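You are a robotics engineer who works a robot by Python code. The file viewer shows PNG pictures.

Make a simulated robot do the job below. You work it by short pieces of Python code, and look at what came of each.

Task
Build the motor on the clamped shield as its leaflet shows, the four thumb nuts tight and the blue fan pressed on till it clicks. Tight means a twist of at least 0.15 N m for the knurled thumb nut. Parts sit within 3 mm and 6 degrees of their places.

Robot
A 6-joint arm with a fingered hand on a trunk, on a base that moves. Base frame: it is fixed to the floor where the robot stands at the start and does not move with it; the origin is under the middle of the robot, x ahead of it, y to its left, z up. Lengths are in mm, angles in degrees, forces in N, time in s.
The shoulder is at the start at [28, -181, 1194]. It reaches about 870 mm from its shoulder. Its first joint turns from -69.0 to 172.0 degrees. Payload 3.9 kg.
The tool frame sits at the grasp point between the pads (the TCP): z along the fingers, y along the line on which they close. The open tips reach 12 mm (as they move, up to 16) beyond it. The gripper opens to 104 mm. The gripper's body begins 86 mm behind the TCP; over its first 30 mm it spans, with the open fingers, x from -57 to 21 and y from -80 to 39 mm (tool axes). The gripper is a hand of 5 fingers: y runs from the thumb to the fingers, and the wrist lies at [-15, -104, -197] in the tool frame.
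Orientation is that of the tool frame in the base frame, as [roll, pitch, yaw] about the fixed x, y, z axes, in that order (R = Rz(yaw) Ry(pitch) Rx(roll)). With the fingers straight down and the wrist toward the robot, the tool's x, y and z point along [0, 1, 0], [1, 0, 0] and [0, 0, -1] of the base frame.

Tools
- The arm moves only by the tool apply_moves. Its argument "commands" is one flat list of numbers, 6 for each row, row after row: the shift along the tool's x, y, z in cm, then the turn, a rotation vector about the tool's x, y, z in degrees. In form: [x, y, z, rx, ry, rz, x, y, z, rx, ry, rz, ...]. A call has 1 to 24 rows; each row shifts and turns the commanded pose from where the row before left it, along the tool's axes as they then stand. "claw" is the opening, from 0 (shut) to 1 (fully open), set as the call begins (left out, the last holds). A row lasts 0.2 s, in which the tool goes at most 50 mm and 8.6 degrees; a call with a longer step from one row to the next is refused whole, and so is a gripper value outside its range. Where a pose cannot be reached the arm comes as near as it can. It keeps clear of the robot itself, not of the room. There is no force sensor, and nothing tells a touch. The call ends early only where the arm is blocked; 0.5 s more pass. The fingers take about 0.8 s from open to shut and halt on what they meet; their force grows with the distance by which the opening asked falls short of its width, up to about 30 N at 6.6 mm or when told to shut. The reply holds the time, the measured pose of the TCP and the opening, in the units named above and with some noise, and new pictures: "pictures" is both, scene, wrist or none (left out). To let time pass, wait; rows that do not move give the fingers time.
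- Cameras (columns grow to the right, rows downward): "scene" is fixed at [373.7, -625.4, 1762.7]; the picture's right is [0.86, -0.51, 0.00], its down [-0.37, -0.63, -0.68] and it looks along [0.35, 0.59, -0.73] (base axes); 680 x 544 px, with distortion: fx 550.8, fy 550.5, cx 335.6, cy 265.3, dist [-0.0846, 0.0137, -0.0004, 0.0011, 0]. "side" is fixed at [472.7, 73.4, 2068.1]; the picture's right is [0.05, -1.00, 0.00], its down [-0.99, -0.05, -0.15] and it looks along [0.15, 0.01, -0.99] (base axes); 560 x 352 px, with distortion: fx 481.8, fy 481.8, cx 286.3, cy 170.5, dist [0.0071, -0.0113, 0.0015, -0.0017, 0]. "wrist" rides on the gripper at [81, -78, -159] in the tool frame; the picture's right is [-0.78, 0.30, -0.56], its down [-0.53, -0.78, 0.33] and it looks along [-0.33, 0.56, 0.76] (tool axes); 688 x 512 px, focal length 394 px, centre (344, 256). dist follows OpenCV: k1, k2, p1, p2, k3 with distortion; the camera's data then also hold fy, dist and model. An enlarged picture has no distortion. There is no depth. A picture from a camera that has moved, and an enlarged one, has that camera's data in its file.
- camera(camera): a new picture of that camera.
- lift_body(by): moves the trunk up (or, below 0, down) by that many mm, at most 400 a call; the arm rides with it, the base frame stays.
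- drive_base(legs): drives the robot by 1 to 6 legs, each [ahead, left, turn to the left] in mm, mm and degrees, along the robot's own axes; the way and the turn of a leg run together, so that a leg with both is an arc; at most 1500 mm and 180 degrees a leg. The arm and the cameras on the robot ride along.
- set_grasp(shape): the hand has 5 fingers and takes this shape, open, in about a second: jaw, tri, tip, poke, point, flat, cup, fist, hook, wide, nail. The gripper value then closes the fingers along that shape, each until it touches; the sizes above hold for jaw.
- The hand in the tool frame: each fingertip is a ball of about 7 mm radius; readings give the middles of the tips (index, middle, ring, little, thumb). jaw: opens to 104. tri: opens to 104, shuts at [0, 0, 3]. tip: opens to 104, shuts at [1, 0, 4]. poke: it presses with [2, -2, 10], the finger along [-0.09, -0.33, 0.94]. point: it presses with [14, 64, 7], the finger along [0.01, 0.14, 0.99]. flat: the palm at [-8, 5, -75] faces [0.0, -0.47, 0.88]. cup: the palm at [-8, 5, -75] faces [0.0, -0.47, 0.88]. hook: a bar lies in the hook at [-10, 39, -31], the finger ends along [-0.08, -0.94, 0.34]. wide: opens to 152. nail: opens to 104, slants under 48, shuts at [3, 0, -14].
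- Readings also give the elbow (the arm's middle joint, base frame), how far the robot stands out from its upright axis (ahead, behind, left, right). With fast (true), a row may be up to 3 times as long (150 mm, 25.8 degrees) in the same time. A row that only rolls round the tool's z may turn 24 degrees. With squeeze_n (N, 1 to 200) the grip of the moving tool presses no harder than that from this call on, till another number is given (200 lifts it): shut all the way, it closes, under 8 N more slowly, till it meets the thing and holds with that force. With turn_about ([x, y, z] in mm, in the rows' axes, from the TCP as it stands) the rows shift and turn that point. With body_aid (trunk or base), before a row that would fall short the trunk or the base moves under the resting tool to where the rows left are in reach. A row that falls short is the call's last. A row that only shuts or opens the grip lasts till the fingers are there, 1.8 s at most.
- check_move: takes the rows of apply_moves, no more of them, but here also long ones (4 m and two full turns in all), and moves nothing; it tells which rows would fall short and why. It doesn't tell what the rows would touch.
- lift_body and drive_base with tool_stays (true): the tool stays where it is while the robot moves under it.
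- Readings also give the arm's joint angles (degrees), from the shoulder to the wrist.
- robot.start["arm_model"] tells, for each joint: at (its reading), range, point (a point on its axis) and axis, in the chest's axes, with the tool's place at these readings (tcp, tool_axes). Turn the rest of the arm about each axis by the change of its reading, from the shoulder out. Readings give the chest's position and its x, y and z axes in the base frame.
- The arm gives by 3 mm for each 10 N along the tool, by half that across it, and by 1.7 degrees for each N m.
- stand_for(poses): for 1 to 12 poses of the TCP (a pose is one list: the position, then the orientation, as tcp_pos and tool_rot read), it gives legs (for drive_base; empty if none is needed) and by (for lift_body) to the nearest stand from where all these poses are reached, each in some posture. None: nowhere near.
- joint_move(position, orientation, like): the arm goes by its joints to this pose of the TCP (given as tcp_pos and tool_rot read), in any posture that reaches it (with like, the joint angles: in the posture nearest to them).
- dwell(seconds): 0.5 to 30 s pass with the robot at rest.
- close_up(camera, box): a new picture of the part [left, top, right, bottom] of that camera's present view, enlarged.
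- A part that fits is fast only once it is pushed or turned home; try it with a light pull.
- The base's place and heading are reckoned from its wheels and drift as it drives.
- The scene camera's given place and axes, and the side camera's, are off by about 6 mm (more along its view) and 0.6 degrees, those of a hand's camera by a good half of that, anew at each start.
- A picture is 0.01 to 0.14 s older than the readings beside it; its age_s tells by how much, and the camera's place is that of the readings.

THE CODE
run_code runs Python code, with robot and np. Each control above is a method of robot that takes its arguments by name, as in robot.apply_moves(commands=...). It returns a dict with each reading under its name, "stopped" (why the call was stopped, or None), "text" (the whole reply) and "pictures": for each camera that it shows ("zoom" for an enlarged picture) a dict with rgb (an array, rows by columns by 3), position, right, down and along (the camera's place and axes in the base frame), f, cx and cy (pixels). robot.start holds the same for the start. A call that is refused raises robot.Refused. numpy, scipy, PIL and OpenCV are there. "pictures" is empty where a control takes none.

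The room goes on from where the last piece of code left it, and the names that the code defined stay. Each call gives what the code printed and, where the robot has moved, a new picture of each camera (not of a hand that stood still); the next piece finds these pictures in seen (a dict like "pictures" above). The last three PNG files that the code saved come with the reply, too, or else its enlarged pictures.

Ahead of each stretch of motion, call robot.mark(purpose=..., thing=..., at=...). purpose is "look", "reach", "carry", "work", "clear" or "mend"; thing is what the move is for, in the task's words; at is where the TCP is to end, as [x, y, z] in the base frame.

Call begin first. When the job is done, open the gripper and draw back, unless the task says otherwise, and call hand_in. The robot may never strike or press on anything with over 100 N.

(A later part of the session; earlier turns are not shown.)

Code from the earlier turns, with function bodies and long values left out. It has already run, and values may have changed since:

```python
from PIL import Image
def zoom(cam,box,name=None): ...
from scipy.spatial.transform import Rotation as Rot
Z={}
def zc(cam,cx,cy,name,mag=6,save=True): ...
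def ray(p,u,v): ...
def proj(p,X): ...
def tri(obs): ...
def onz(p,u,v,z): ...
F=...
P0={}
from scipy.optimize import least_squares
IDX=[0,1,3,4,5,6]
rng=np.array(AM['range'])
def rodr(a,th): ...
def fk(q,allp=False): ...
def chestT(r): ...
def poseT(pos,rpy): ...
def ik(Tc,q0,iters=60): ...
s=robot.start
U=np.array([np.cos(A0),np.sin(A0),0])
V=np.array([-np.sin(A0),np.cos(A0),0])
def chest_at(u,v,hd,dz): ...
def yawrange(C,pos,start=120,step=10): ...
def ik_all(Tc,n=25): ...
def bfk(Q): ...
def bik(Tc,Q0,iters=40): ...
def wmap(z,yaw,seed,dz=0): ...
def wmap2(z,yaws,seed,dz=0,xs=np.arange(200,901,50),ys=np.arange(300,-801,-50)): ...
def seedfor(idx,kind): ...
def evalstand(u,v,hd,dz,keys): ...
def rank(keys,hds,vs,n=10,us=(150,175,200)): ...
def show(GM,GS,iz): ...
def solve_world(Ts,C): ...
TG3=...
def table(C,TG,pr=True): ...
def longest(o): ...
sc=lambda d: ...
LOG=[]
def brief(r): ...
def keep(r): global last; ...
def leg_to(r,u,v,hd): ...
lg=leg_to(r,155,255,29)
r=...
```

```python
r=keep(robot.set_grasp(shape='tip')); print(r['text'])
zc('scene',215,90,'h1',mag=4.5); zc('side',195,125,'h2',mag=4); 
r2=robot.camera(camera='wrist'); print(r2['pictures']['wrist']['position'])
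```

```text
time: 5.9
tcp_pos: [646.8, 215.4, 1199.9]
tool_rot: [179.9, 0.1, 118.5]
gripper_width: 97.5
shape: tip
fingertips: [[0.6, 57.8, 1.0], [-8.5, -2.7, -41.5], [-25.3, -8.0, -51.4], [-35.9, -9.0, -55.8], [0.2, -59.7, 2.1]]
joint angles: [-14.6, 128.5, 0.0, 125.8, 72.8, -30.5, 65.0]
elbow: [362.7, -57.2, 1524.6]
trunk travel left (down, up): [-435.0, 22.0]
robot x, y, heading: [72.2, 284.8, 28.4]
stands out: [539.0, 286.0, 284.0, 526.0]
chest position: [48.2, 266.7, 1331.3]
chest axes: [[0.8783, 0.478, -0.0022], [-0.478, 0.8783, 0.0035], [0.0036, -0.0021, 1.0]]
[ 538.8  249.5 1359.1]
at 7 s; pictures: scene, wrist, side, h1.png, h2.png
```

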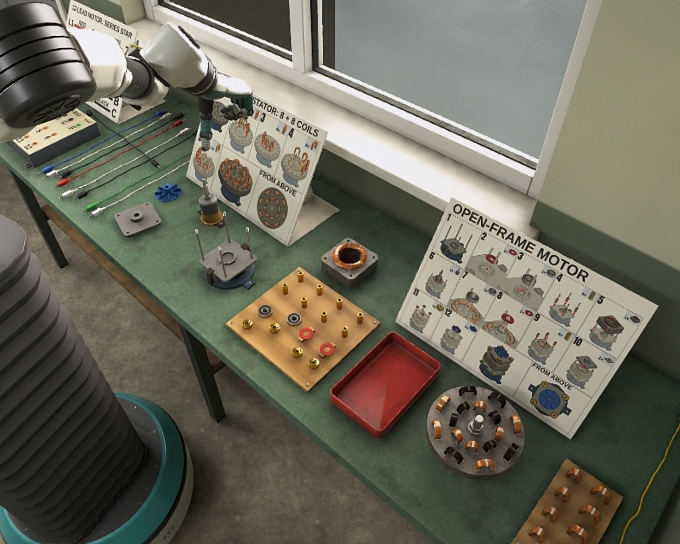

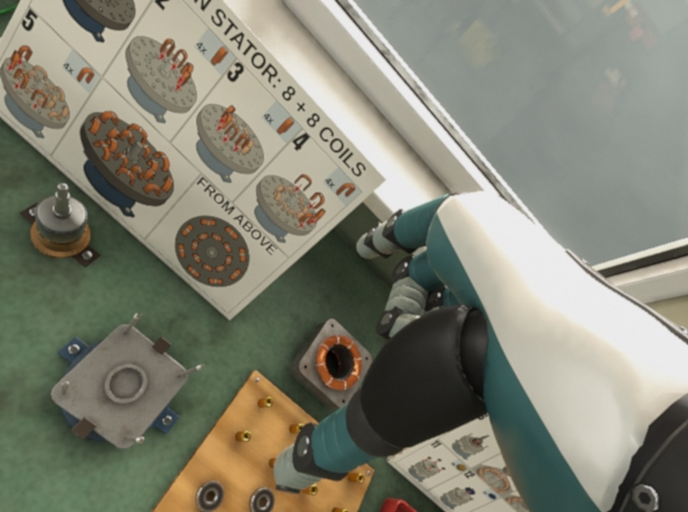

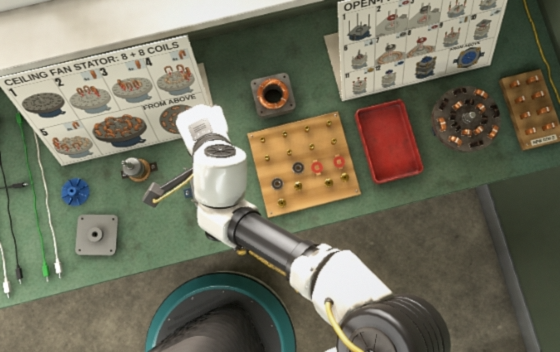

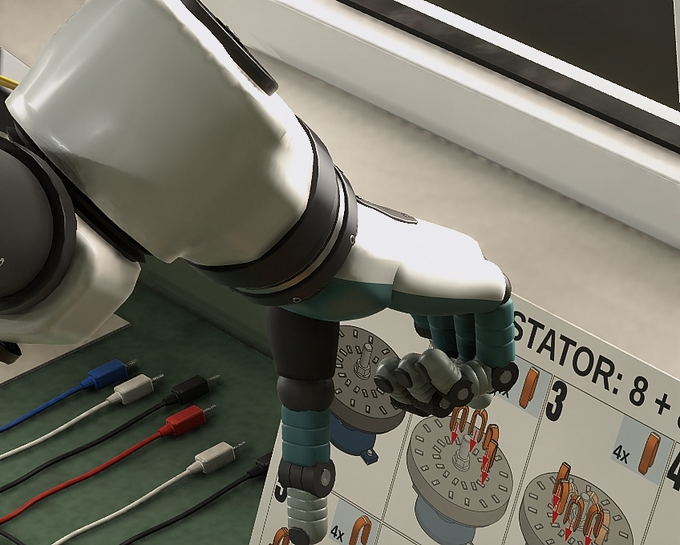

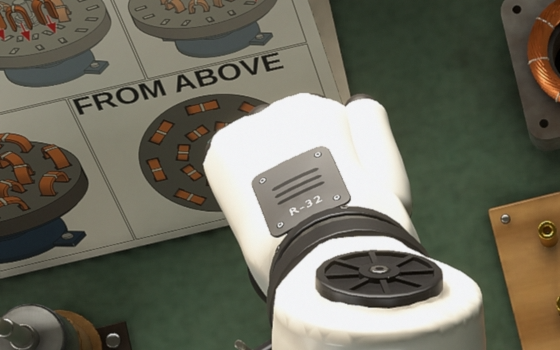

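```python
C=chestT(last)
Tt=poseT([690,-45,960],[180,0,30])
Q,m,sv,Ps=solve_world(Tt[None],C); print(Q,m,sv,Ps[0])
q0=np.array(last['joint angles']); 
for f in np.linspace(0,1,9):
    T,o=fk(q0+(Q[0]-q0)*f,True); W=C@T; el=(C@np.r_[o[2][0],1])[:3]
    print(round(f,2),W[:3,3].round(0),'u',round(W[:3,3]@U),'z axis',W[:3,2],'elbow',el.round(0),round(el@U))
table(C,TG3);
a=zc('scene',330,345,'t1',mag=1.6)
print(tri([(s['pictures']['scene'],450,198),(s['pictures']['side'],338,0)]))
print(tri([(s['pictures']['scene'],327,131),(s['pictures']['side'],190,35)]))
```

```text
[[  7.31  44.33   0.    90.55   7.19 -95.44  84.55]] [19.56] [62.71] [[ 133.85  190.92 1332.24]
 [ 167.17  129.7  1332.19]
 [ 329.86  -45.06 1101.12]
 [ 426.62  -15.46 1092.86]
 [ 624.79   37.95 1157.2 ]
 [ 641.35    9.26 1113.37]]
0.0 [ 644.  218. 1202.] u 680 z axis [ 0. -0. -1.] elbow [ 362.  -59. 1524.] 330
0.12 [ 688.  174. 1213.] u 709 z axis [ 0.09  0.03 -1.  ] elbow [ 361.  -98. 1478.] 317
0.25 [ 723.  123. 1213.] u 728 z axis [ 0.17  0.04 -0.99] elbow [ 358. -126. 1425.] 307
0.38 [ 748.   70. 1199.] u 736 z axis [ 0.22  0.04 -0.98] elbow [ 354. -143. 1369.] 298
0.5 [ 760.   19. 1171.] u 734 z axis [ 0.23  0.03 -0.97] elbow [ 350. -147. 1310.] 293
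0.62 [ 760.  -22. 1129.] u 722 z axis [ 0.22  0.01 -0.98] elbow [ 346. -139. 1251.] 291
0.75 [ 747.  -49. 1076.] u 702 z axis [ 0.17  0.   -0.98] elbow [ 341. -118. 1195.] 292
0.88 [ 723.  -57. 1018.] u 676 z axis [ 0.1  -0.   -0.99] elbow [ 336.  -87. 1145.] 297
1.0 [690. -45. 960.] u 648 z axis [-0. -0. -1.] elbow [ 330.  -45. 1101.] 303
        0         100       200
seat    ..###################...
rod1    ..###################...
rod2    ..###################...
rod3    ...###################..
rod4    ..###################...
jighi   ....################....
wA      ################........
wB      ###############.........
nut4    #########....###........
nut1    ..###########...#######.
sp4     ......###...............
sp1     ..##############........
stator  ........................
rotor   ...........#########....
(array([1012.79,  -14.29, 1054.94]), [10.010898782864544, 10.010898782864945])
(array([ 914.69,  309.26, 1059.24]), [8.016089611937621, 8.016089611937689])
at 9 s; pictures: t1.png
```

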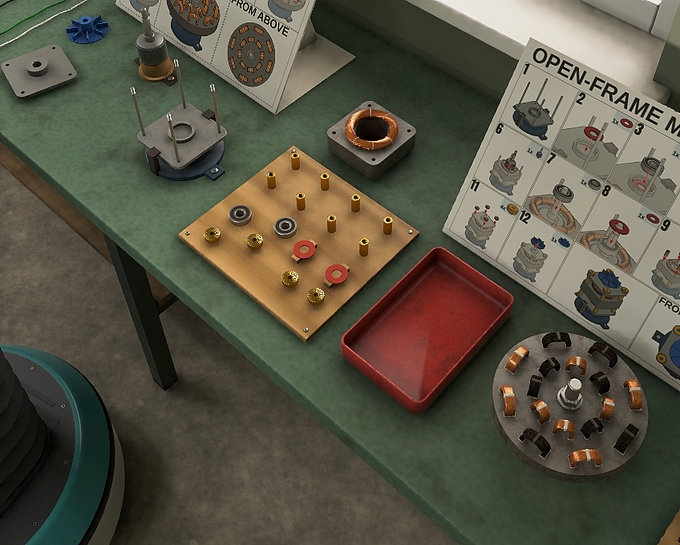

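```python
robot.mark(purpose='reach',thing='red washer',at=[695,-55,808])
r=keep(robot.set_grasp(shape='tri')); print(r['fingertips'],r['gripper_width'])
Tt=poseT([693,-53,930],[180,0,28]); Q,m,sv,Ps=solve_world(Tt[None],chestT(last))
r=keep(robot.joint_move(position=[693,-53,930],orientation=[180,0,28],like=[float(x) for x in Q[0]])); print(r['text'])
```

```text
[[8.2, 59.1, 2.5], [-9.6, 54.5, 4.2], [-25.5, -6.7, -55.5], [-36.4, -8.3, -61.7], [-0.3, -59.9, 1.7]] 99.6
time: 14.6
tcp_pos: [692.7, -53.8, 930.3]
tool_rot: [-180.0, 0.0, 28.1]
gripper_width: 101.4
shape: tri
fingertips: [[8.2, 59.1, 2.5], [-8.9, 59.5, 4.0], [-24.7, -6.9, -56.5], [-36.4, -8.3, -61.7], [0.4, -59.3, 1.7]]
joint angles: [7.4, 41.8, 0.0, 86.0, 4.3, -92.1, 85.6]
elbow: [325.1, -33.9, 1093.5]
trunk travel left (down, up): [-435.0, 22.0]
robot x, y, heading: [72.2, 284.8, 28.4]
stands out: [410.0, 286.0, 284.0, 669.0]
chest position: [48.2, 266.4, 1331.5]
chest axes: [[0.8783, 0.478, -0.002], [-0.478, 0.8783, 0.0038], [0.0036, -0.0024, 1.0]]
at 15 s; pictures: scene, wrist, side
```

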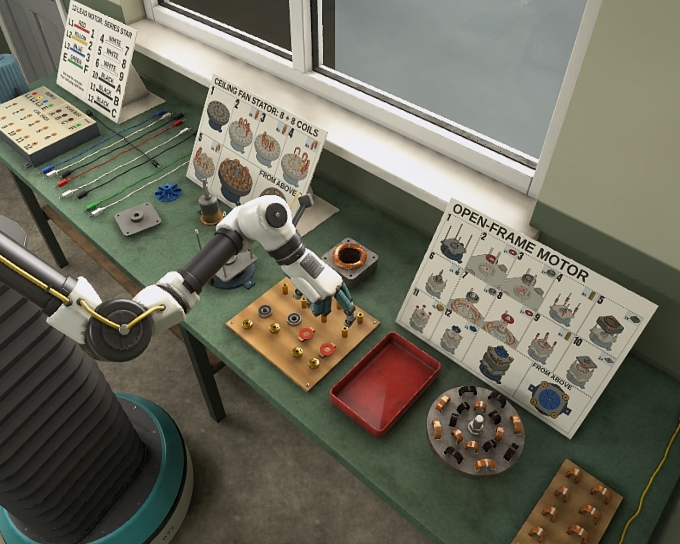

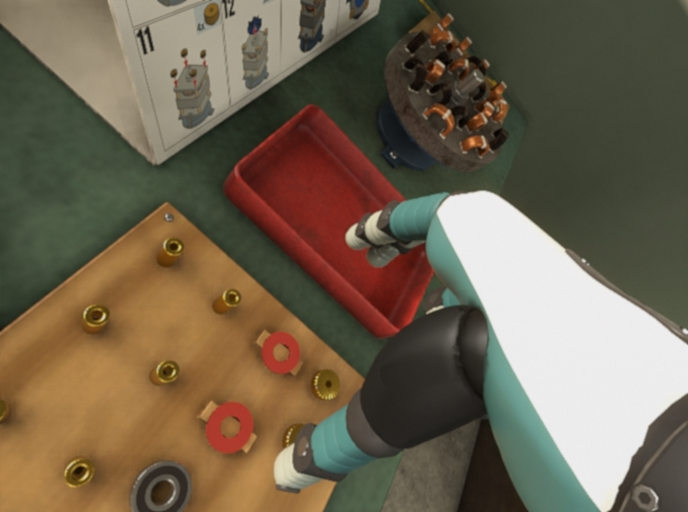

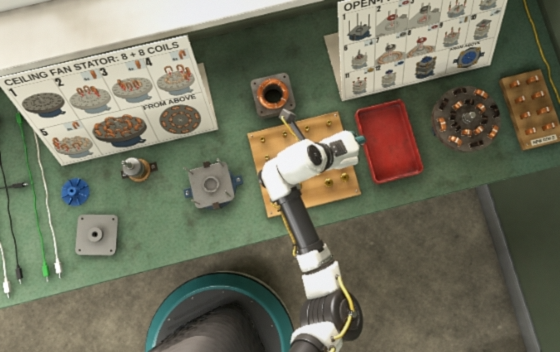

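```python
zc('wrist',265,385,'w1_a',mag=4); zc('wrist',160,280,'w1_b',mag=3.3); zc('wrist',130,440,'w1_c',mag=3.3)
print(Z['w1_a']['position'],Z['w1_a']['along'])
```

```text
[ 727.5   54.7 1089.8] [-0.03 -0.65 -0.76]
at 15 s; pictures: w1_a.png, w1_b.png, w1_c.png
```

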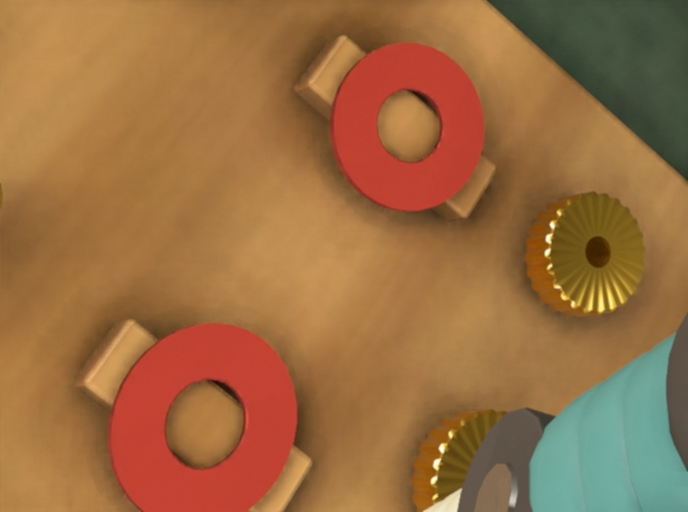

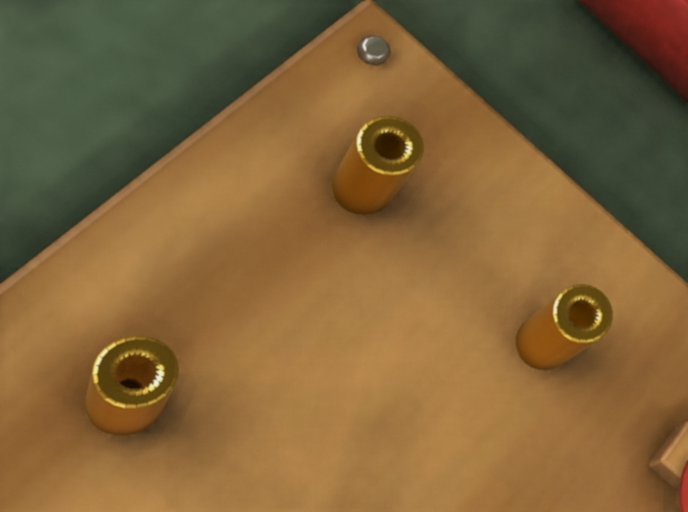

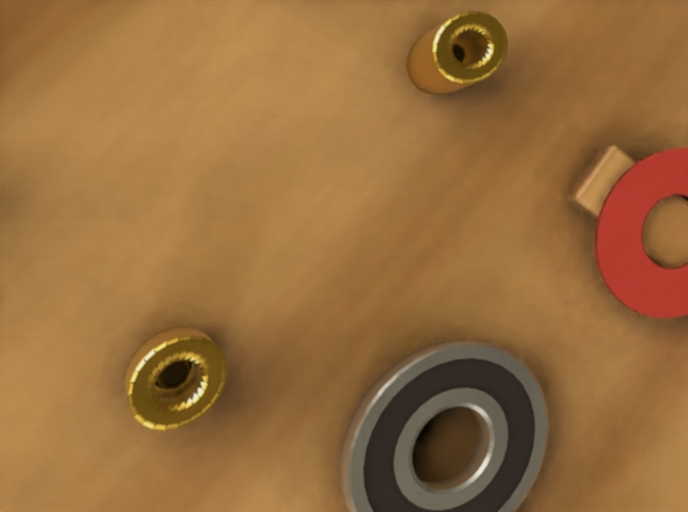

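```python
OBS=[]  # (picture name, feature, u, v, sigma px)
for k,o in F.items():
    for n,u,v in o: OBS.append((n,k,u,v,2.5 if k.startswith('rod') else 1.0))
def add(n,sig=1.2,**kw):
    for k,(u,v) in kw.items(): OBS.append((n,k,u,v,sig))
add('w0_jig',3,rod1t=(381,25),rod2t=(610,210),rod3t=(392,473),rod4t=(120,273),rod1b=(335,90),rod2b=(529,244),rod3b=(339,466),rod4b=(114,301))
add('w0_jig',seat=(337.5,269.5),jigscrew=(487,403))
add('w0_st',st1=(394,59),st2=(532,190),st3=(439.5,362),st4=(287,223.5),sp1=(141.5,365))
add('w0_b',sp1=(440.5,73),sp5=(351,211),brA=(207,451),sp7=(619,425),brB=(416,477))
add('w1_a',wB=(409.5,126),nut4=(598,252),wA=(206,424))
add('w1_b',bs3=(374,48),sp4=(390,146),sp3=(135.5,372),sp8=(583,313))
add('w1_c',sp7=(471,47),sp6=(177,383),brB=(451,447))
LEVEL=[['sp%d'%i for i in range(1,9)],['nut%d'%i for i in range(1,5)],['wA','wB'],['brA','brB'],['st%d'%i for i in range(1,5)],['rod%dt'%i for i in range(1,5)],['rod%db'%i for i in range(1,5)],['th%d'%i for i in range(1,5)],['bs1','bs3']]
PLUMB=[('rod%dt'%i,'rod%db'%i) for i in range(1,5)]
CAL={'scene':np.zeros(6),'side':np.zeros(6),'wrist':np.zeros(6)}; VN={}
def camR(p):
    R=np.array([p['right'],p['down'],p['along']],float).T; u,_,vt=np.linalg.svd(R); return u@vt
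def vkey(p): return tuple(np.round(p['position'],1))
def corr(p,cal=None,vn=None):
    cal=CAL if cal is None else cal; vn=VN if vn is None else vn
    d=cal[p['cam']]; R=p.setdefault('_R',None)
    if R is None: R=p['_R']=camR(p)
    pos=np.array(p['position'])+R@d[:3]; R=R@Rot.from_rotvec(np.radians(d[3:6])).as_matrix()
    if p['cam']=='wrist' and vkey(p) in vn:
        e=vn[vkey(p)]; pos=pos+e[:3]; R=Rot.from_rotvec(np.radians(e[3:])).as_matrix()@R
    q=dict(p); q.update(position=pos,right=R[:,0],down=R[:,1],along=R[:,2]); return q
PT=dict(P0); TOOLOBS=[]
def BA(vp=0.3,vr=0.08,verbose=True):
    global CAL,VN,PT
    keys=sorted({o[1] for o in OBS}); views=sorted({vkey(Z[o[0]]) for o in OBS if Z[o[0]]['cam']=='wrist'})
    names=sorted({o[0] for o in OBS}); byn={n:[o for o in OBS if o[0]==n] for n in names}
    ki={k:i for i,k in enumerate(keys)}
    arr={n:(np.array([ki[o[1]] for o in v]),np.array([o[2:4] for o in v]),np.array([o[4] for o in v])[:,None]) for n,v in byn.items()}
    x0=np.r_[CAL['scene'],CAL['side'],CAL['wrist'],np.concatenate([VN.get(v,np.zeros(6)) for v in views]),np.concatenate([PT[k] for k in keys])]
    def unpack(x):
        return {'scene':x[:6],'side':x[6:12],'wrist':x[12:18]},{v:x[18+6*i:24+6*i] for i,v in enumerate(views)},x[18+6*len(views):].reshape(-1,3)
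    def f(x):
        cal,vn,X=unpack(x); r=[]
        for n in names:
            i,uv,sg=arr[n]; r.append(((proj(corr(Z[n],cal,vn),X[i])-uv)/sg).ravel())
        for n,Xw,u,v,sg in TOOLOBS: r.append((proj(corr(Z[n],cal,{}),Xw)-[u,v])/sg)
        r+= [cal['scene']/[5,5,8,.5,.5,.5],cal['side']/[5,5,8,.5,.5,.5],cal['wrist']/[2.5,2.5,4,.3,.3,.3]]
        r+= [vn[v]/[vp,vp,vp,vr,vr,vr] for v in views]
        for g in LEVEL:
            z=X[[ki[k] for k in g if k in ki],2]; r.append((z-z.mean())/0.05)
        for a,b in PLUMB: r.append((X[ki[a],:2]-X[ki[b],:2])/0.05)
        return np.concatenate(r)
    sol=least_squares(f,x0,loss='soft_l1',f_scale=2,x_scale='jac')
    CAL,VN,X=unpack(sol.x); PT.update({k:X[i] for k,i in ki.items()})
    sd=np.sqrt(np.diag(np.linalg.pinv(sol.jac.T@sol.jac)))
    if verbose:
        print('cost',sol.cost,len(sol.fun)); 
        for i,c in enumerate(CAL): print(c,CAL[c],'+-',sd[6*i:6*i+6])
        for v in VN: print('view',VN[v])
        for n,k,u,v,sg in OBS:
            e=proj(corr(Z[n]),PT[k])-[u,v]
            if np.abs(e).max()>2*sg: print('  res',n,k,e)
    return sd
sd=BA()
for k in PT: print(k,PT[k],end=' | ')
from PIL import ImageDraw
def draw(p,items,name,scale=1):
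    q=corr(p); im=Image.fromarray(p['rgb']).convert('RGB')
    if scale!=1: im=im.resize((im.width*scale,im.height*scale),Image.BICUBIC)
    d=ImageDraw.Draw(im); th=np.linspace(0,2*np.pi,73)
    for it in items:
        kind=it[0]; col=it[-1]
        if kind=='ball':
            X=np.array(it[1],float); n=X-q['position']; n/=np.linalg.norm(n); a=np.cross(n,q['right']); a/=np.linalg.norm(a); b=np.cross(n,a)
            uv=proj(q,X+it[2]*(np.outer(np.cos(th),a)+np.outer(np.sin(th),b)))
        elif kind=='circ': uv=proj(q,np.array(it[1],float)+it[2]*np.c_[np.cos(th),np.sin(th),0*th])
        elif kind=='line': uv=proj(q,np.array(it[1],float))
        d.line([tuple(x*scale) for x in uv],fill=col,width=1)
    im.save(name)
def toolT(r): return poseT(r['tcp_pos'],r['tool_rot'])
def tipsW(r): T=toolT(r); return np.array(r['fingertips'])@T[:3,:3].T+T[:3,3]
zc('wrist',375,245,'w1_f',mag=6,save=False); zc('wrist',300,465,'w1_t',mag=6,save=False); zc('scene',335,300,'s1_h',mag=6,save=False)
for n in ('w1_f','w1_t','s1_h'): draw(Z[n],[('ball',x,7,'red') for x in tipsW(last)],n+'.png')
```

```text
cost 20.517695297130288 288
scene [ -2.98   7.48 -17.77   0.06   0.46   0.3 ] +- [3.27 3.67 4.1  0.16 0.17 0.19]
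side [ 9.69  6.16  5.79 -0.16  0.44  0.11] +- [3.99 3.52 4.33 0.16 0.19 0.23]
wrist [-0.31 -2.74 -0.91  0.23 -0.17 -0.47] +- [1.93 1.63 2.51 0.18 0.16 0.21]
view [ 0.03  0.02 -0.04  0.01  0.    0.01]
view [ 0.01  0.02  0.06 -0.    0.01  0.02]
  res w0_b brB [ 1.   -2.41]
st1 [882.33 155.54 843.56] | st2 [904.4   78.76 843.56] | st3 [827.37  56.87 843.56] | st4 [805.53 133.62 843.56] | rod1t [636.13 301.22 938.8 ] | rod2t [659.38 224.93 938.8 ] | rod3t [582.92 202.1  938.8 ] | rod4t [559.91 278.4  938.8 ] | rod1b [636.13 301.22 841.62] | rod2b [659.38 224.93 841.61] | rod3b [582.92 202.1  841.62] | rod4b [559.91 278.4  841.61] | seat [609.55 251.73 846.92] | jigscrew [629.33 186.58 810.49] | brA [622.2   84.57 820.96] | brB [666.5   32.1  820.96] | nut1 [572.46  70.19 824.63] | nut2 [618.15  30.36 824.63] | nut3 [630.04 -49.21 824.63] | nut4 [646.01 -90.32 824.63] | wA [669.6  -16.52 821.43] | wB [686.9  -73.85 821.43] | sp1 [735.56 128.11 837.57] | sp2 [752.87  70.8  837.58] | sp3 [770.06  13.62 837.58] | sp4 [787.27 -43.68 837.58] | sp5 [687.86 113.74 837.58] | sp6 [704.95  56.71 837.58] | sp7 [722.23  -0.76 837.58] | sp8 [739.56 -58.15 837.58] | bs1 [546.65  97.46 812.95] | bs3 [813.75 -62.11 812.95] | fan [580.17 610.08 824.96] | rotor [644.24 450.65 929.26] | top [472.29 539.76 824.58] | th1 [511.1  580.48 813.05] | th2 [513.24 500.88 813.05] | th3 [433.51 498.77 813.05] | th4 [431.44 578.48 813.05] |
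at 15 s; pictures: w1_f.png, w1_t.png, s1_h.png
```

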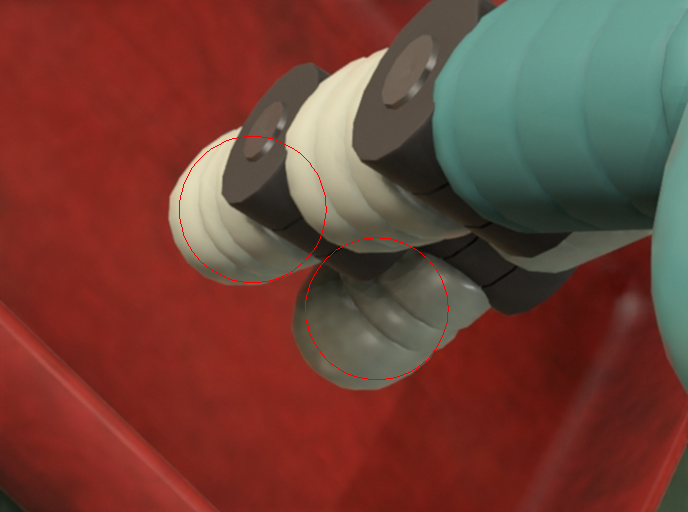

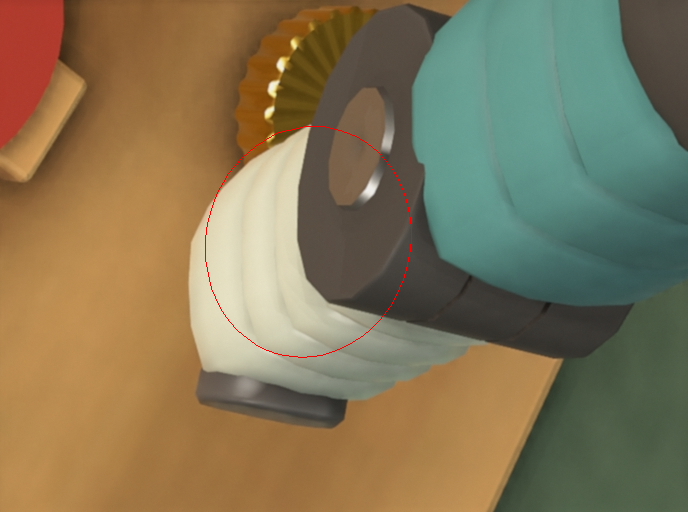

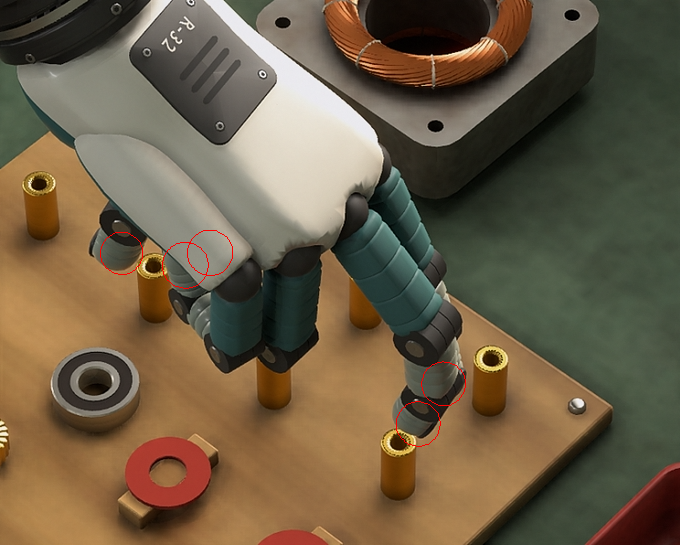

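```python
T=toolT(last); p=Z['w1_a']; print('cam in tool',T[:3,:3].T@(p['position']-T[:3,3])); print((T[:3,:3].T@camR(p)).round(4).tolist())
T=toolT(LOG[1]); p=Z['w0_b']; print('cam in tool',T[:3,:3].T@(p['position']-T[:3,3])); print((T[:3,:3].T@camR(p)).round(4).tolist())
T=toolT(s); p=s['pictures']['wrist']; print('cam in tool',T[:3,:3].T@(p['position']-T[:3,3])); print((T[:3,:3].T@camR(p)).round(4).tolist())
tw=tipsW(last)
TOOLOBS=[('w1_f',tw[0],245,212,8),('w1_f',tw[1],365,318,8),('s1_h',tw[1],414,419,3),('s1_h',tw[4],118,251,4)]
DIST=[('sp1','sp4',180),('sp5','sp8',180),('st1','st3',113.14),('st2','st4',113.14),('rod1b','rod3b',113.14),('rod2b','rod4b',113.14),('th1','th3',113.14),('th2','th4',113.14)]
CAL['odo']=np.zeros(3)
def corr(p,cal=None,vn=None):
    cal=CAL if cal is None else cal; vn=VN if vn is None else vn
    d=cal[p['cam']]; R=p.get('_R')
    if R is None: R=p['_R']=camR(p)
    pos=np.array(p['position'])+R@d[:3]; R=R@Rot.from_rotvec(np.radians(d[3:6])).as_matrix()
    if p['cam']=='wrist':
        if vkey(p) in vn:
            e=vn[vkey(p)]; pos=pos+e[:3]; R=Rot.from_rotvec(np.radians(e[3:])).as_matrix()@R
    else:
        o=cal['odo']; c,sn=np.cos(np.radians(o[2])),np.sin(np.radians(o[2])); Ro=np.array([[c,-sn,0],[sn,c,0],[0,0,1]]); B=np.array([72,285,0.])
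        pos=Ro@(pos-B)+B+[o[0],o[1],0]; R=Ro@R
    q=dict(p); q.update(position=pos,right=R[:,0],down=R[:,1],along=R[:,2]); return q
def BA(vp=0.3,vr=0.08,verbose=True):
    global CAL,VN,PT
    keys=sorted({o[1] for o in OBS}); views=sorted({vkey(Z[o[0]]) for o in OBS if Z[o[0]]['cam']=='wrist'})
    names=sorted({o[0] for o in OBS}); byn={n:[o for o in OBS if o[0]==n] for n in names}
    ki={k:i for i,k in enumerate(keys)}
    arr={n:(np.array([ki[o[1]] for o in v]),np.array([o[2:4] for o in v]),np.array([o[4] for o in v])[:,None]) for n,v in byn.items()}
    x0=np.r_[CAL['scene'],CAL['side'],CAL['wrist'],CAL['odo'],np.concatenate([VN.get(v,np.zeros(6)) for v in views]),np.concatenate([PT[k] for k in keys])]
    def unpack(x):
        return {'scene':x[:6],'side':x[6:12],'wrist':x[12:18],'odo':x[18:21]},{v:x[21+6*i:27+6*i] for i,v in enumerate(views)},x[21+6*len(views):].reshape(-1,3)
    def f(x):
        cal,vn,X=unpack(x); r=[]
        for n in names:
            i,uv,sg=arr[n]; r.append(((proj(corr(Z[n],cal,vn),X[i])-uv)/sg).ravel())
        for n,Xw,u,v,sg in TOOLOBS: r.append((proj(corr(Z[n],cal,{}),Xw)-[u,v])/sg)
        r+= [cal['scene']/[5,5,9,.5,.5,.5],cal['side']/[5,5,9,.5,.5,.5],cal['wrist']/[2.5,2.5,4,.3,.3,.3],cal['odo']/[12,12,1.0]]
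        r+= [vn[v]/[vp,vp,vp,vr,vr,vr] for v in views]
        for g in LEVEL:
            z=X[[ki[k] for k in g if k in ki],2]; r.append((z-z.mean())/0.05)
        for a,b in PLUMB: r.append((X[ki[a],:2]-X[ki[b],:2])/0.05)
        r.append([(np.linalg.norm(X[ki[a]]-X[ki[b]])-d)/0.15 for a,b,d in DIST])
        return np.concatenate(r)
    sol=least_squares(f,x0,loss='soft_l1',f_scale=2,x_scale='jac')
    CAL,VN,X=unpack(sol.x); PT.update({k:X[i] for k,i in ki.items()})
    sd=np.sqrt(np.diag(np.linalg.pinv(sol.jac.T@sol.jac)))
    if verbose:
        print('cost',sol.cost,len(sol.fun)); 
        for i,c in enumerate(CAL): print(c,CAL[c],'+-',sd[6*i:6*i+len(CAL[c])])
        for v in VN: print('view',VN[v])
        for n,k,u,v,sg in OBS:
            e=proj(corr(Z[n]),PT[k])-[u,v]
            if np.abs(e).max()>2*sg: print('  res',n,k,e)
        for n,Xw,u,v,sg in TOOLOBS: print('  tool',n,proj(corr(Z[n],None,{}),Xw)-[u,v])
    return sd
sd=BA()
for k in PT: print(k,PT[k],end=' | ')
```

```text
cam in tool [  81.8   -79.32 -159.5 ]
[[-0.7766, -0.534, -0.3342], [0.2957, -0.7774, 0.5551], [-0.5563, 0.3323, 0.7617]]
cam in tool [  80.91  -78.42 -159.58]
[[-0.7773, -0.5344, -0.3321], [0.2967, -0.7768, 0.5554], [-0.5548, 0.3332, 0.7623]]
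cam in tool [  80.92  -78.54 -160.52]
[[-0.774, -0.5369, -0.3356], [0.2973, -0.7762, 0.556], [-0.559, 0.3306, 0.7604]]
cost 14.214142246591205 307
scene [ 0.49 -1.56 -8.16  0.25  0.24  0.06] +- [3.99 3.68 3.7  0.15 0.22 0.23]
side [ 0.87  1.25  4.44  0.01  0.16 -0.17] +- [4.08 4.06 1.69 0.17 0.17 0.29]
wrist [-0.08 -3.98 -0.47  0.06  0.01 -0.24] +- [0.76 0.81 0.98 0.15 0.15 0.16]
odo [-4.69 -9.51 -0.66] +- [5.03 5.02 0.33]
view [ 0.02 -0.03  0.01 -0.02 -0.01 -0.  ]
view [ 0.05  0.01  0.    0.01 -0.01  0.01]
  tool w1_f [-2.38  2.92]
  tool w1_f [ 2.34 -4.51]
  tool s1_h [ 1.83 -0.4 ]
  tool s1_h [ 1.1  -0.68]
st1 [884.21 153.61 843.49] | st2 [905.8   76.59 843.49] | st3 [828.52  55.09 843.49] | st4 [807.16 132.07 843.49] | rod1t [638.28 301.26 938.53] | rod2t [661.04 224.48 938.54] | rod3t [584.23 201.89 938.53] | rod4t [561.7  278.64 938.53] | rod1b [638.28 301.26 841.56] | rod2b [661.04 224.48 841.56] | rod3b [584.23 201.89 841.56] | rod4b [561.7  278.64 841.56] | seat [611.32 251.64 846.84] | jigscrew [630.82 186.29 810.24] | brA [623.09  84.05 820.46] | brB [667.13  31.16 820.46] | nut1 [573.11  69.9  824.  ] | nut2 [618.67  29.7  824.  ] | nut3 [630.08 -50.18 824.  ] | nut4 [645.79 -91.54 824.  ] | wA [669.92 -17.62 820.87] | wB [686.92 -75.24 820.86] | sp1 [736.96 127.08 837.13] | sp2 [753.98  69.47 837.13] | sp3 [770.83  12.03 837.13] | sp4 [787.75 -45.58 837.13] | sp5 [689.05 112.91 837.13] | sp6 [705.82  55.62 837.14] | sp7 [722.8   -2.11 837.14] | sp8 [739.8  -59.79 837.13] | bs1 [547.41  97.37 812.47] | bs3 [814.18 -64.15 812.47] | fan [584.08 611.67 825.33] | rotor [647.11 450.69 929.92] | top [475.44 541.59 824.72] | th1 [514.62 582.38 813.13] | th2 [516.31 502.37 813.13] | th3 [436.36 500.65 813.13] | th4 [434.71 580.75 813.13] |
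at 15 s; pictures: none, as the robot has not moved
```

```python
from scipy.spatial.transform import Slerp
def D(x,y,z,yaw): return poseT([x,y,z],[180,0,yaw])
def yawof(T):
    y=np.degrees(np.arctan2(T[1,0],T[0,0])); return y+360 if y<-90 else y
def plan(Tl,blend=35,vmax=46,acc=22,vend=None,rmax=8.2):
    """rows of poses along a corner-blended path through the poses Tl; vmax, acc in mm per row"""
    Pn=np.array([T[:3,3] for T in Tl]); Rn=Rot.from_matrix([T[:3,:3] for T in Tl])
    rv=[np.zeros(3)]
    for i in range(1,len(Tl)): rv.append(rv[-1]+np.degrees((Rn[i]*Rn[i-1].inv()).as_rotvec()))
    X=np.c_[Pn,np.array(rv)]; k=vmax/rmax
    L=lambda d: np.maximum(np.linalg.norm(d[...,:3],axis=-1),k*np.linalg.norm(d[...,3:],axis=-1))
    par=[]; n=len(X)
    bl=[blend]*n if np.isscalar(blend) else [0]+list(blend)+[0]
    ctrl=[X[0]]; dense=[X[0][None]]; cur=X[0]
    for i in range(1,n):
        if i<n-1:
            a,b=X[i-1]-X[i],X[i+1]-X[i]
            la,lb=max(np.linalg.norm(a[:3]),1e-6),max(np.linalg.norm(b[:3]),1e-6)
            p0=X[i]+a*min(bl[i]/la,0.5 if i>1 else 0.9); p1=X[i]+b*min(bl[i]/lb,0.5 if i<n-2 else 0.9)
            t=np.linspace(0,1,200)[1:,None]; dense.append(cur+(p0-cur)*t)
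            t=np.linspace(0,1,100)[1:,None]; dense.append((1-t)**2*p0+2*t*(1-t)*X[i]+t**2*p1); cur=p1
        else:
            t=np.linspace(0,1,200)[1:,None]; dense.append(cur+(X[i]-cur)*t)
    Dn=np.concatenate(dense); S=np.r_[0,np.cumsum(L(np.diff(Dn,axis=0)))]; tot=S[-1]
    if tot<1e-6: return [Tl[-1]]
    ae=acc if vend is None else vend
    for m in range(1,400):
        i=np.arange(m); v=np.minimum(np.minimum(acc*(i+0.7),ae*(m-i-0.3)),vmax)
        if v.sum()>=tot: break
    ss=np.cumsum(v*tot/v.sum())
    Y=np.array([np.interp(ss,S,Dn[:,j]) for j in range(6)]).T
    out=[]
    for y in Y:
        T=np.eye(4); T[:3,3]=y[:3]; T[:3,:3]=Rot.from_rotvec(np.radians(y[3:])).as_matrix()@Tl[0][:3,:3]; out.append(T)
    out[-1]=Tl[-1].copy(); return out
def rows_of(Ta,Ts):
    rows=[]
    for T in Ts:
        M=np.linalg.inv(Ta)@T; rows.append(np.r_[M[:3,3]/10,np.degrees(Rot.from_matrix(M[:3,:3]).as_rotvec())]); Ta=T
    return np.array(rows)
def reachchk(Ts,pr=True):
    C=chestT(last); q=np.array(last['joint angles'],float); Ci=np.linalg.inv(C); worst=(99,None); ms=1e9; jump=0; elz=1e9
    for T in Ts:
        q2,e,sv=ik(Ci@T,q,40); m=np.minimum(q2-rng[:,0],rng[:,1]-q2)[IDX].min() if e<1 else -e
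        if m<worst[0]: worst=(m,T[:3,3].round(0),round(yawof(T)),q2.round(0))
        ms=min(ms,sv); jump=max(jump,np.abs(q2-q).max()); q=q2
    if pr: print('rows',len(Ts),'margin',worst,'sv',round(ms),'jump',round(jump,1))
    return worst[0],ms
def run(Ts,claw=None,sq=None,pre=0,post=0,force=False,quiet=False):
    global CMD
    Ts=[CMD]*pre+list(Ts)+[Ts[-1] if len(Ts) else CMD]*post
    m,sv=reachchk(Ts,not quiet)
    if (m<1.0 or sv<20) and not force: raise RuntimeError('reach')
    rows=rows_of(CMD,Ts); n=len(rows); parts=np.array_split(np.arange(n),int(np.ceil(n/24)))
    for j,ix in enumerate(parts):
        kw={}
        if j==0 and claw is not None: kw['claw']=float(claw)
        if j==0 and sq is not None: kw['squeeze_n']=sq
        r=keep(robot.apply_moves(commands=[round(float(x),5) for x in rows[ix].ravel()],**kw)); CMD=Ts[ix[-1]]
        if r['stopped']: print('STOPPED',r['text']); break
    M=toolT(r); print('t',r['time'],'pos',r['tcp_pos'],'rot',r['tool_rot'],'w',r['gripper_width'],'dev',(M[:3,3]-CMD[:3,3]).round(1))
    ex=[l for l in r['text'].split('\n') if l.split(':')[0] not in ('time','tcp_pos','tool_rot','gripper_width','shape','fingertips','joint angles','elbow','trunk travel left (down, up)','robot x, y, heading','stands out','chest position','chest axes')]
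    if ex: print('   ',ex)
    return r
def go(*Tl,claw=None,sq=None,pre=0,post=0,force=False,**kw): return run(plan([CMD]+list(Tl),**kw),claw,sq,pre,post,force)
def grip(claw,sq=None,n=1):
    r=run([],claw,sq,pre=n,quiet=True); print('   tips',[r['fingertips'][i] for i in (0,1,4)]); return r
CMD=D(693,-53,930,28)
r=go(D(687,-75.2,865,25),D(687,-75.2,848,25),claw=0.42,blend=15); print(r['fingertips'])
zc('wrist',330,335,'w2_a',mag=3.5); print(Z['w2_a']['position'])
zc('scene',325,335,'s2_h',mag=6,save=False)
for n in ('w2_a','s2_h'): draw(Z[n],[('ball',x,7,'red') for x in tipsW(last)[[0,1,4]]]+[('circ',PT['wB'],15,'cyan')],n+'.png')
```

```text
rows 4 margin (np.float64(25.268766388901938), array([692., -57., 918.]), 27, array([  8.,  41.,   0.,  83.,   4., -90.,  86.])) sv 72 jump 5.5
t 15.9 pos [687.1, -74.2, 849.2] rot [-179.9, -0.1, 24.8] w 46.3 dev [0.1 1.  1.2]
    ["joints allow a turn about the tool's z of: [50.0, -130.0]"]
[[8.2, 29.3, 4.2], [-9.1, 28.8, 4.0], [-24.7, -6.9, -56.5], [-36.4, -8.3, -61.7], [-0.1, -32.9, 2.5]]
[ 729.2   31.2 1008.2]
at 16 s; pictures: scene, wrist, side, w2_a.png, s2_h.png
```

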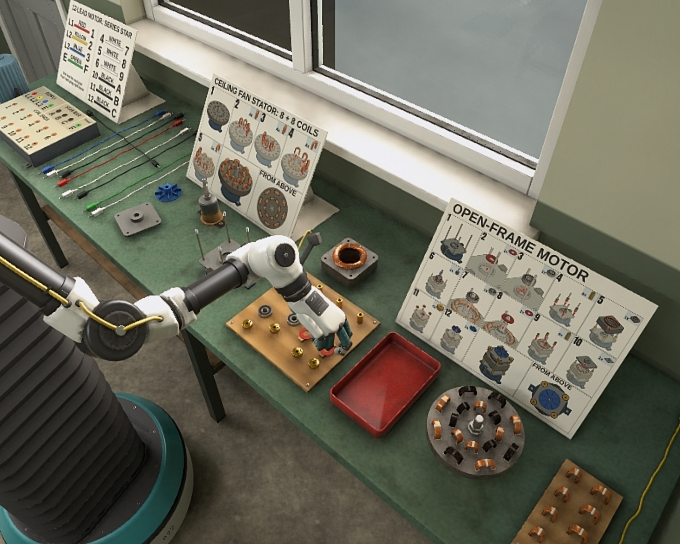

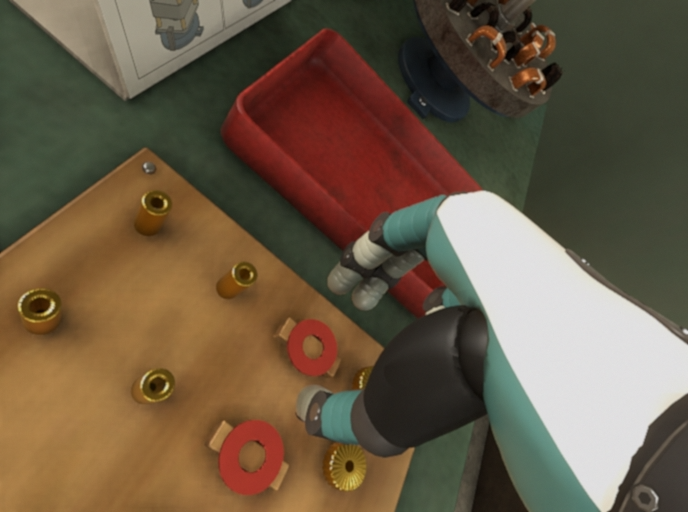

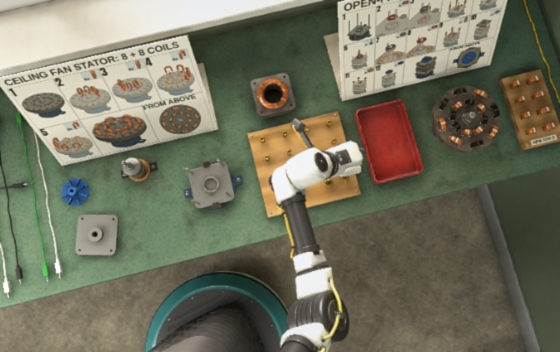

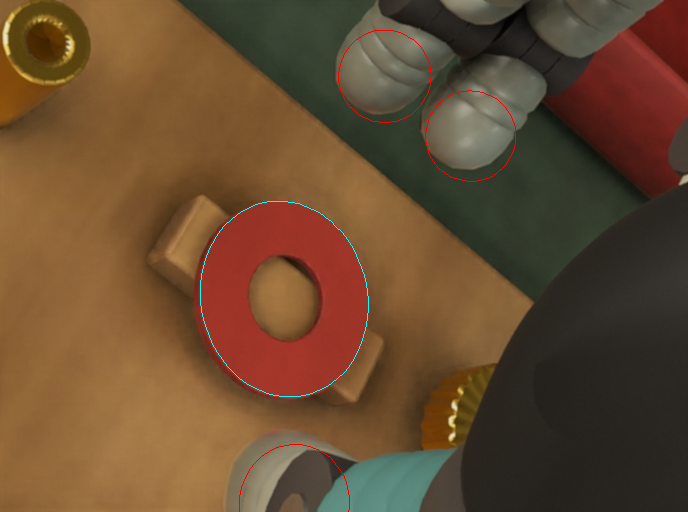

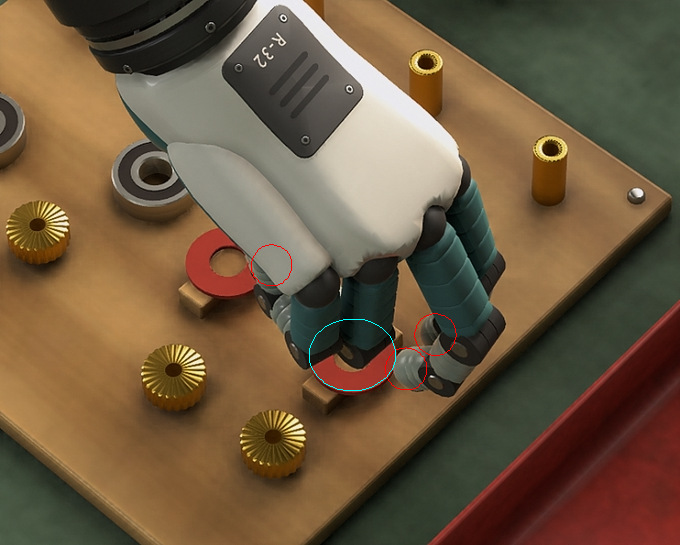

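```python
HE=[(LOG[1],Z['w0_b']),(s,s['pictures']['wrist']),(LOG[-2],Z['w1_a']),(last,Z['w2_a'])]
def he_mean():
    Ms=[]
    for r,p in HE:
        M=np.eye(4); M[:3,:3]=camR(p); M[:3,3]=p['position']; Ms.append(np.linalg.inv(toolT(r))@M)
    Ms=np.array(Ms); H=np.eye(4); H[:3,3]=Ms[:,:3,3].mean(0); H[:3,:3]=Rot.from_matrix(Ms[:,:3,:3]).mean().as_matrix(); return H,Ms
H,Ms=he_mean(); print(Ms[:,:3,3],H)
def tool_from(p):
    M=np.eye(4); M[:3,:3]=camR(p); M[:3,3]=p['position']; return M@np.linalg.inv(H)
Tw=tool_from(Z['w2_a']); print(Tw[:3,3],Rot.from_matrix(Tw[:3,:3]).as_euler('xyz',degrees=True))
zc('wrist',372,258,'w2_f',mag=5,save=False); zc('wrist',330,410,'w2_t',mag=5,save=False)
tw=np.array(last['fingertips'])@Tw[:3,:3].T+Tw[:3,3]
for n in ('w2_f','w2_t'): draw(Z[n],[('ball',x,7,'red') for x in tw[[0,1,4]]],n+'.png')
Image.fromarray(Z['s2_h']['rgb'][190:420,280:540]).resize((780,690),Image.BICUBIC).save('crop.png')
```

```text
[[  80.91  -78.42 -159.58]
 [  80.92  -78.54 -160.52]
 [  81.8   -79.32 -159.5 ]
 [  82.71  -78.3  -158.72]] [[  -0.78   -0.54   -0.33   81.59]
 [   0.3    -0.78    0.56  -78.64]
 [  -0.56    0.33    0.76 -159.58]
 [   0.      0.      0.      1.  ]]
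[688.19 -74.21 848.47] [-179.91   -0.02   24.87]
at 16 s; pictures: w2_f.png, w2_t.png, crop.png
```

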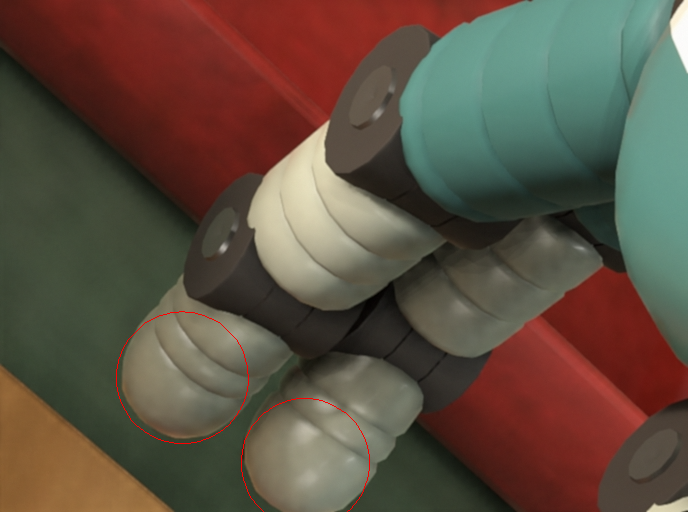

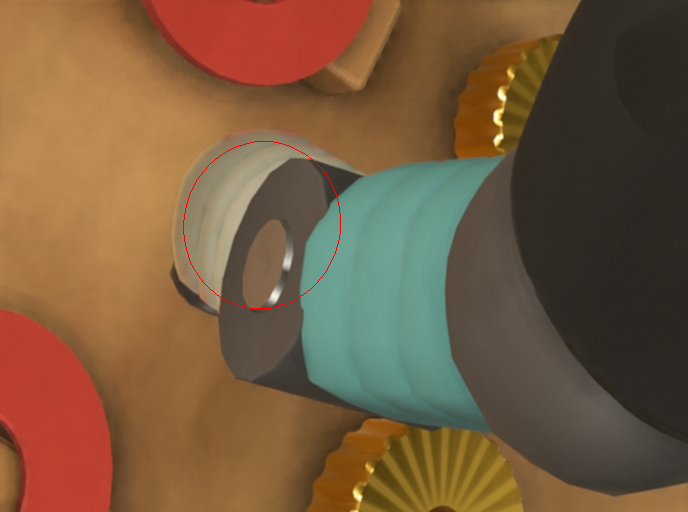

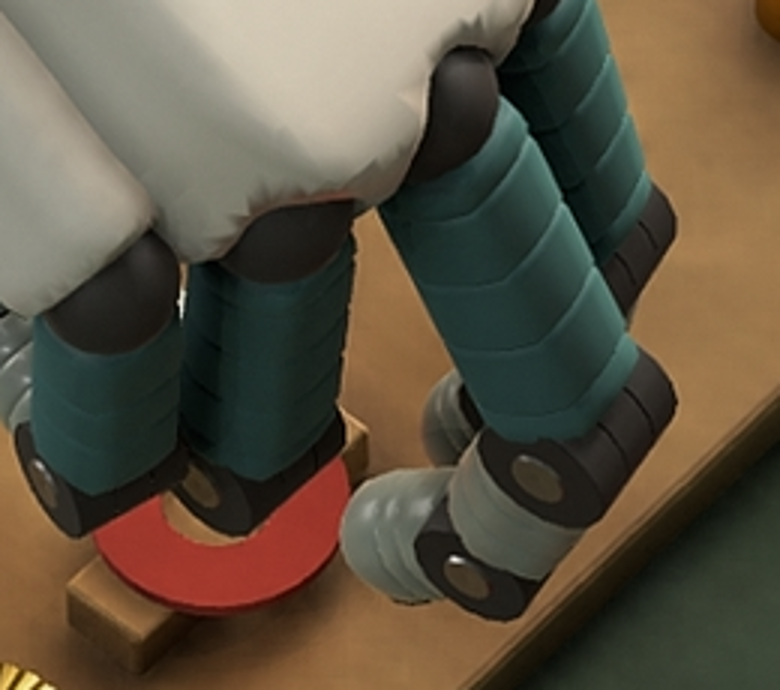

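```python
H[:3,3]=[81.3,-78.3,-159.3]; Tw=tool_from(Z['w2_a'])
def in_tool(p,u,v,axis,val,T):
    o,d=ray(corr(p),u,v); o=T[:3,:3].T@(o-T[:3,3]); d=T[:3,:3].T@d; return o+d*(val-o[axis])/d[axis]
for x in (-16,-18): print('mid PIP',in_tool(Z['s2_h'],459,350,0,x,Tw),'DIP',in_tool(Z['s2_h'],435.3,382,0,x,Tw))
for x in (17,19,21,23): print('idx PIP',in_tool(Z['w2_f'],371,96,0,x,Tw),'DIP',in_tool(Z['w2_f'],220,231,0,x,Tw))
for x in (10,13,16): print('thumb IP',in_tool(Z['w2_t'],266,263,0,x,Tw))
print('ring PIP',in_tool(Z['s2_h'],280+200/3,190+487/3,0,-35,Tw),'little PIP',in_tool(Z['s2_h'],280+42/3,190+483/3,0,-55,Tw))
zc('wrist',150,212,'w2_s',mag=6,save=False); zc('wrist',255,455,'w2_w',mag=4,save=False)
draw(Z['w2_s'],[('circ',PT['sp4'],6,'cyan')]+[('circ',np.r_[PT['sp4'][:2],z],6,c) for z,c in ((810,'red'),(812,'blue'))],'a.png')
draw(Z['w2_w'],[('circ',PT['wA'],15,'cyan'),('circ',PT['wA']-[0,0,2],15,'yellow'),('circ',PT['nut3'],11,'cyan')],'b.png')
```

```text
mid PIP [-16.    52.82 -33.64] DIP [-16.    43.94  -8.08]
mid PIP [-18.    54.05 -37.03] DIP [-18.    45.21 -11.57]
idx PIP [ 17.    43.8  -32.84] DIP [ 17.    36.63 -11.33]
idx PIP [ 19.    40.22 -36.69] DIP [ 19.    33.26 -15.82]
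idx PIP [ 21.    36.64 -40.53] DIP [ 21.    29.9  -20.31]
idx PIP [ 23.    33.06 -44.37] DIP [ 23.    26.53 -24.8 ]
thumb IP [ 10.   -41.03 -20.17]
thumb IP [ 13.   -42.44 -25.9 ]
thumb IP [ 16.   -43.84 -31.64]
ring PIP [-35.    21.58 -30.1 ] little PIP [-55.    15.1  -49.73]
at 16 s; pictures: a.png, b.png
```

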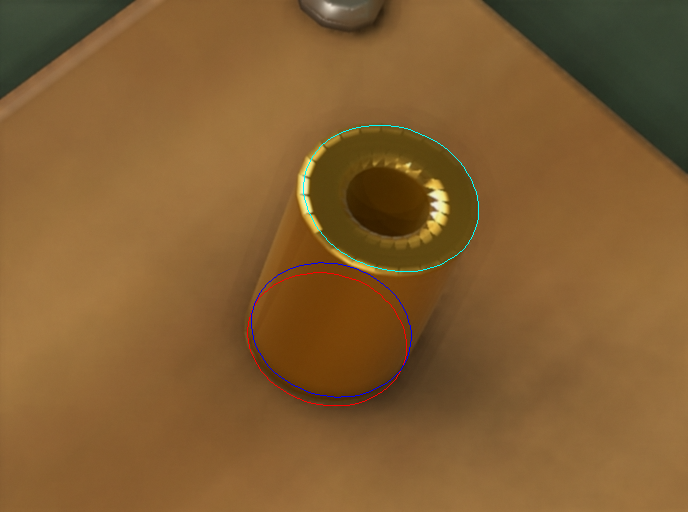

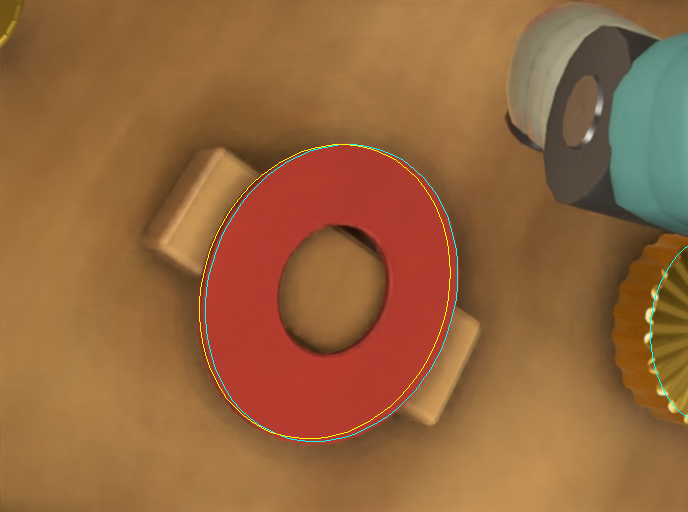

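```python
NV=[10]
def look(quiet=False):
    """fresh wrist picture; returns tool pose from it"""
    global Tw,PW
    p=dict(robot.camera(camera='wrist')['pictures']['wrist']); p['cam']='wrist'; PW=p; HE.append((last,p)); Tw=tool_from(p)
    if not quiet: print('   cam-TCP',Tw[:3,3],Rot.from_matrix(Tw[:3,:3]).as_euler('xyz',degrees=True),'off',Tw[:3,3]-CMD[:3,3])
    return Tw
def wz(X,name,mag=4,items=None,cam='wrist',tips=False):
    """enlarged picture round the world point X"""
    if cam=='wrist': uv=proj(corr(PW),X)
    else: p=dict(s['pictures'][cam]); p['cam']=cam; uv=proj(corr(p),X)
    p=zc(cam,uv[0],uv[1],name,mag,save=False); it=list(items or [])
    if tips: it+=[('ball',x,7,'red') for x in tipsC()[[0,1,4]]]
    draw(p,it,name+'.png'); return p
def tipsC(): return np.array(last['fingertips'])@Tw[:3,:3].T+Tw[:3,3]
w=PT['wB']
r=go(D(w[0]-0.8,w[1]-0.8,824.3,25),acc=10,vmax=12); look()
r=grip(0,5); look()
wz(w,'a',4.5,[('circ',w,15,'cyan')],tips=True); wz(w,'b',6,[('circ',w,15,'cyan')],cam='scene');
```

```text
rows 3 margin (np.float64(37.271215300830136), array([687., -75., 842.]), 25, array([  9.,  36.,   0.,  69.,  -2., -78.,  88.])) sv 80 jump 2.6
t 16.9 pos [686.2, -74.9, 824.5] rot [-179.9, -0.1, 24.9] w 44.4 dev [0.1 1.1 0.2]
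    ["joints allow a turn about the tool's z of: [50.0, -120.0]"]
   cam-TCP [685.89 -74.74 824.43] [-179.98    0.04   24.9 ] off [-0.22  1.3   0.13]
t 18.5 pos [685.8, -74.9, 824.9] rot [-179.9, -0.1, 24.9] w 25.7 dev [-0.3  1.1  0.6]
    ["joints allow a turn about the tool's z of: [50.0, -120.0]"]
   tips [[9.4, 18.1, 3.6], [-9.8, 16.6, 3.6], [-0.1, -20.5, 2.7]]
   cam-TCP [685.43 -74.68 824.88] [-179.97    0.02   24.89] off [-0.69  1.36  0.58]
at 18 s; pictures: scene, wrist, side, a.png, b.png
```

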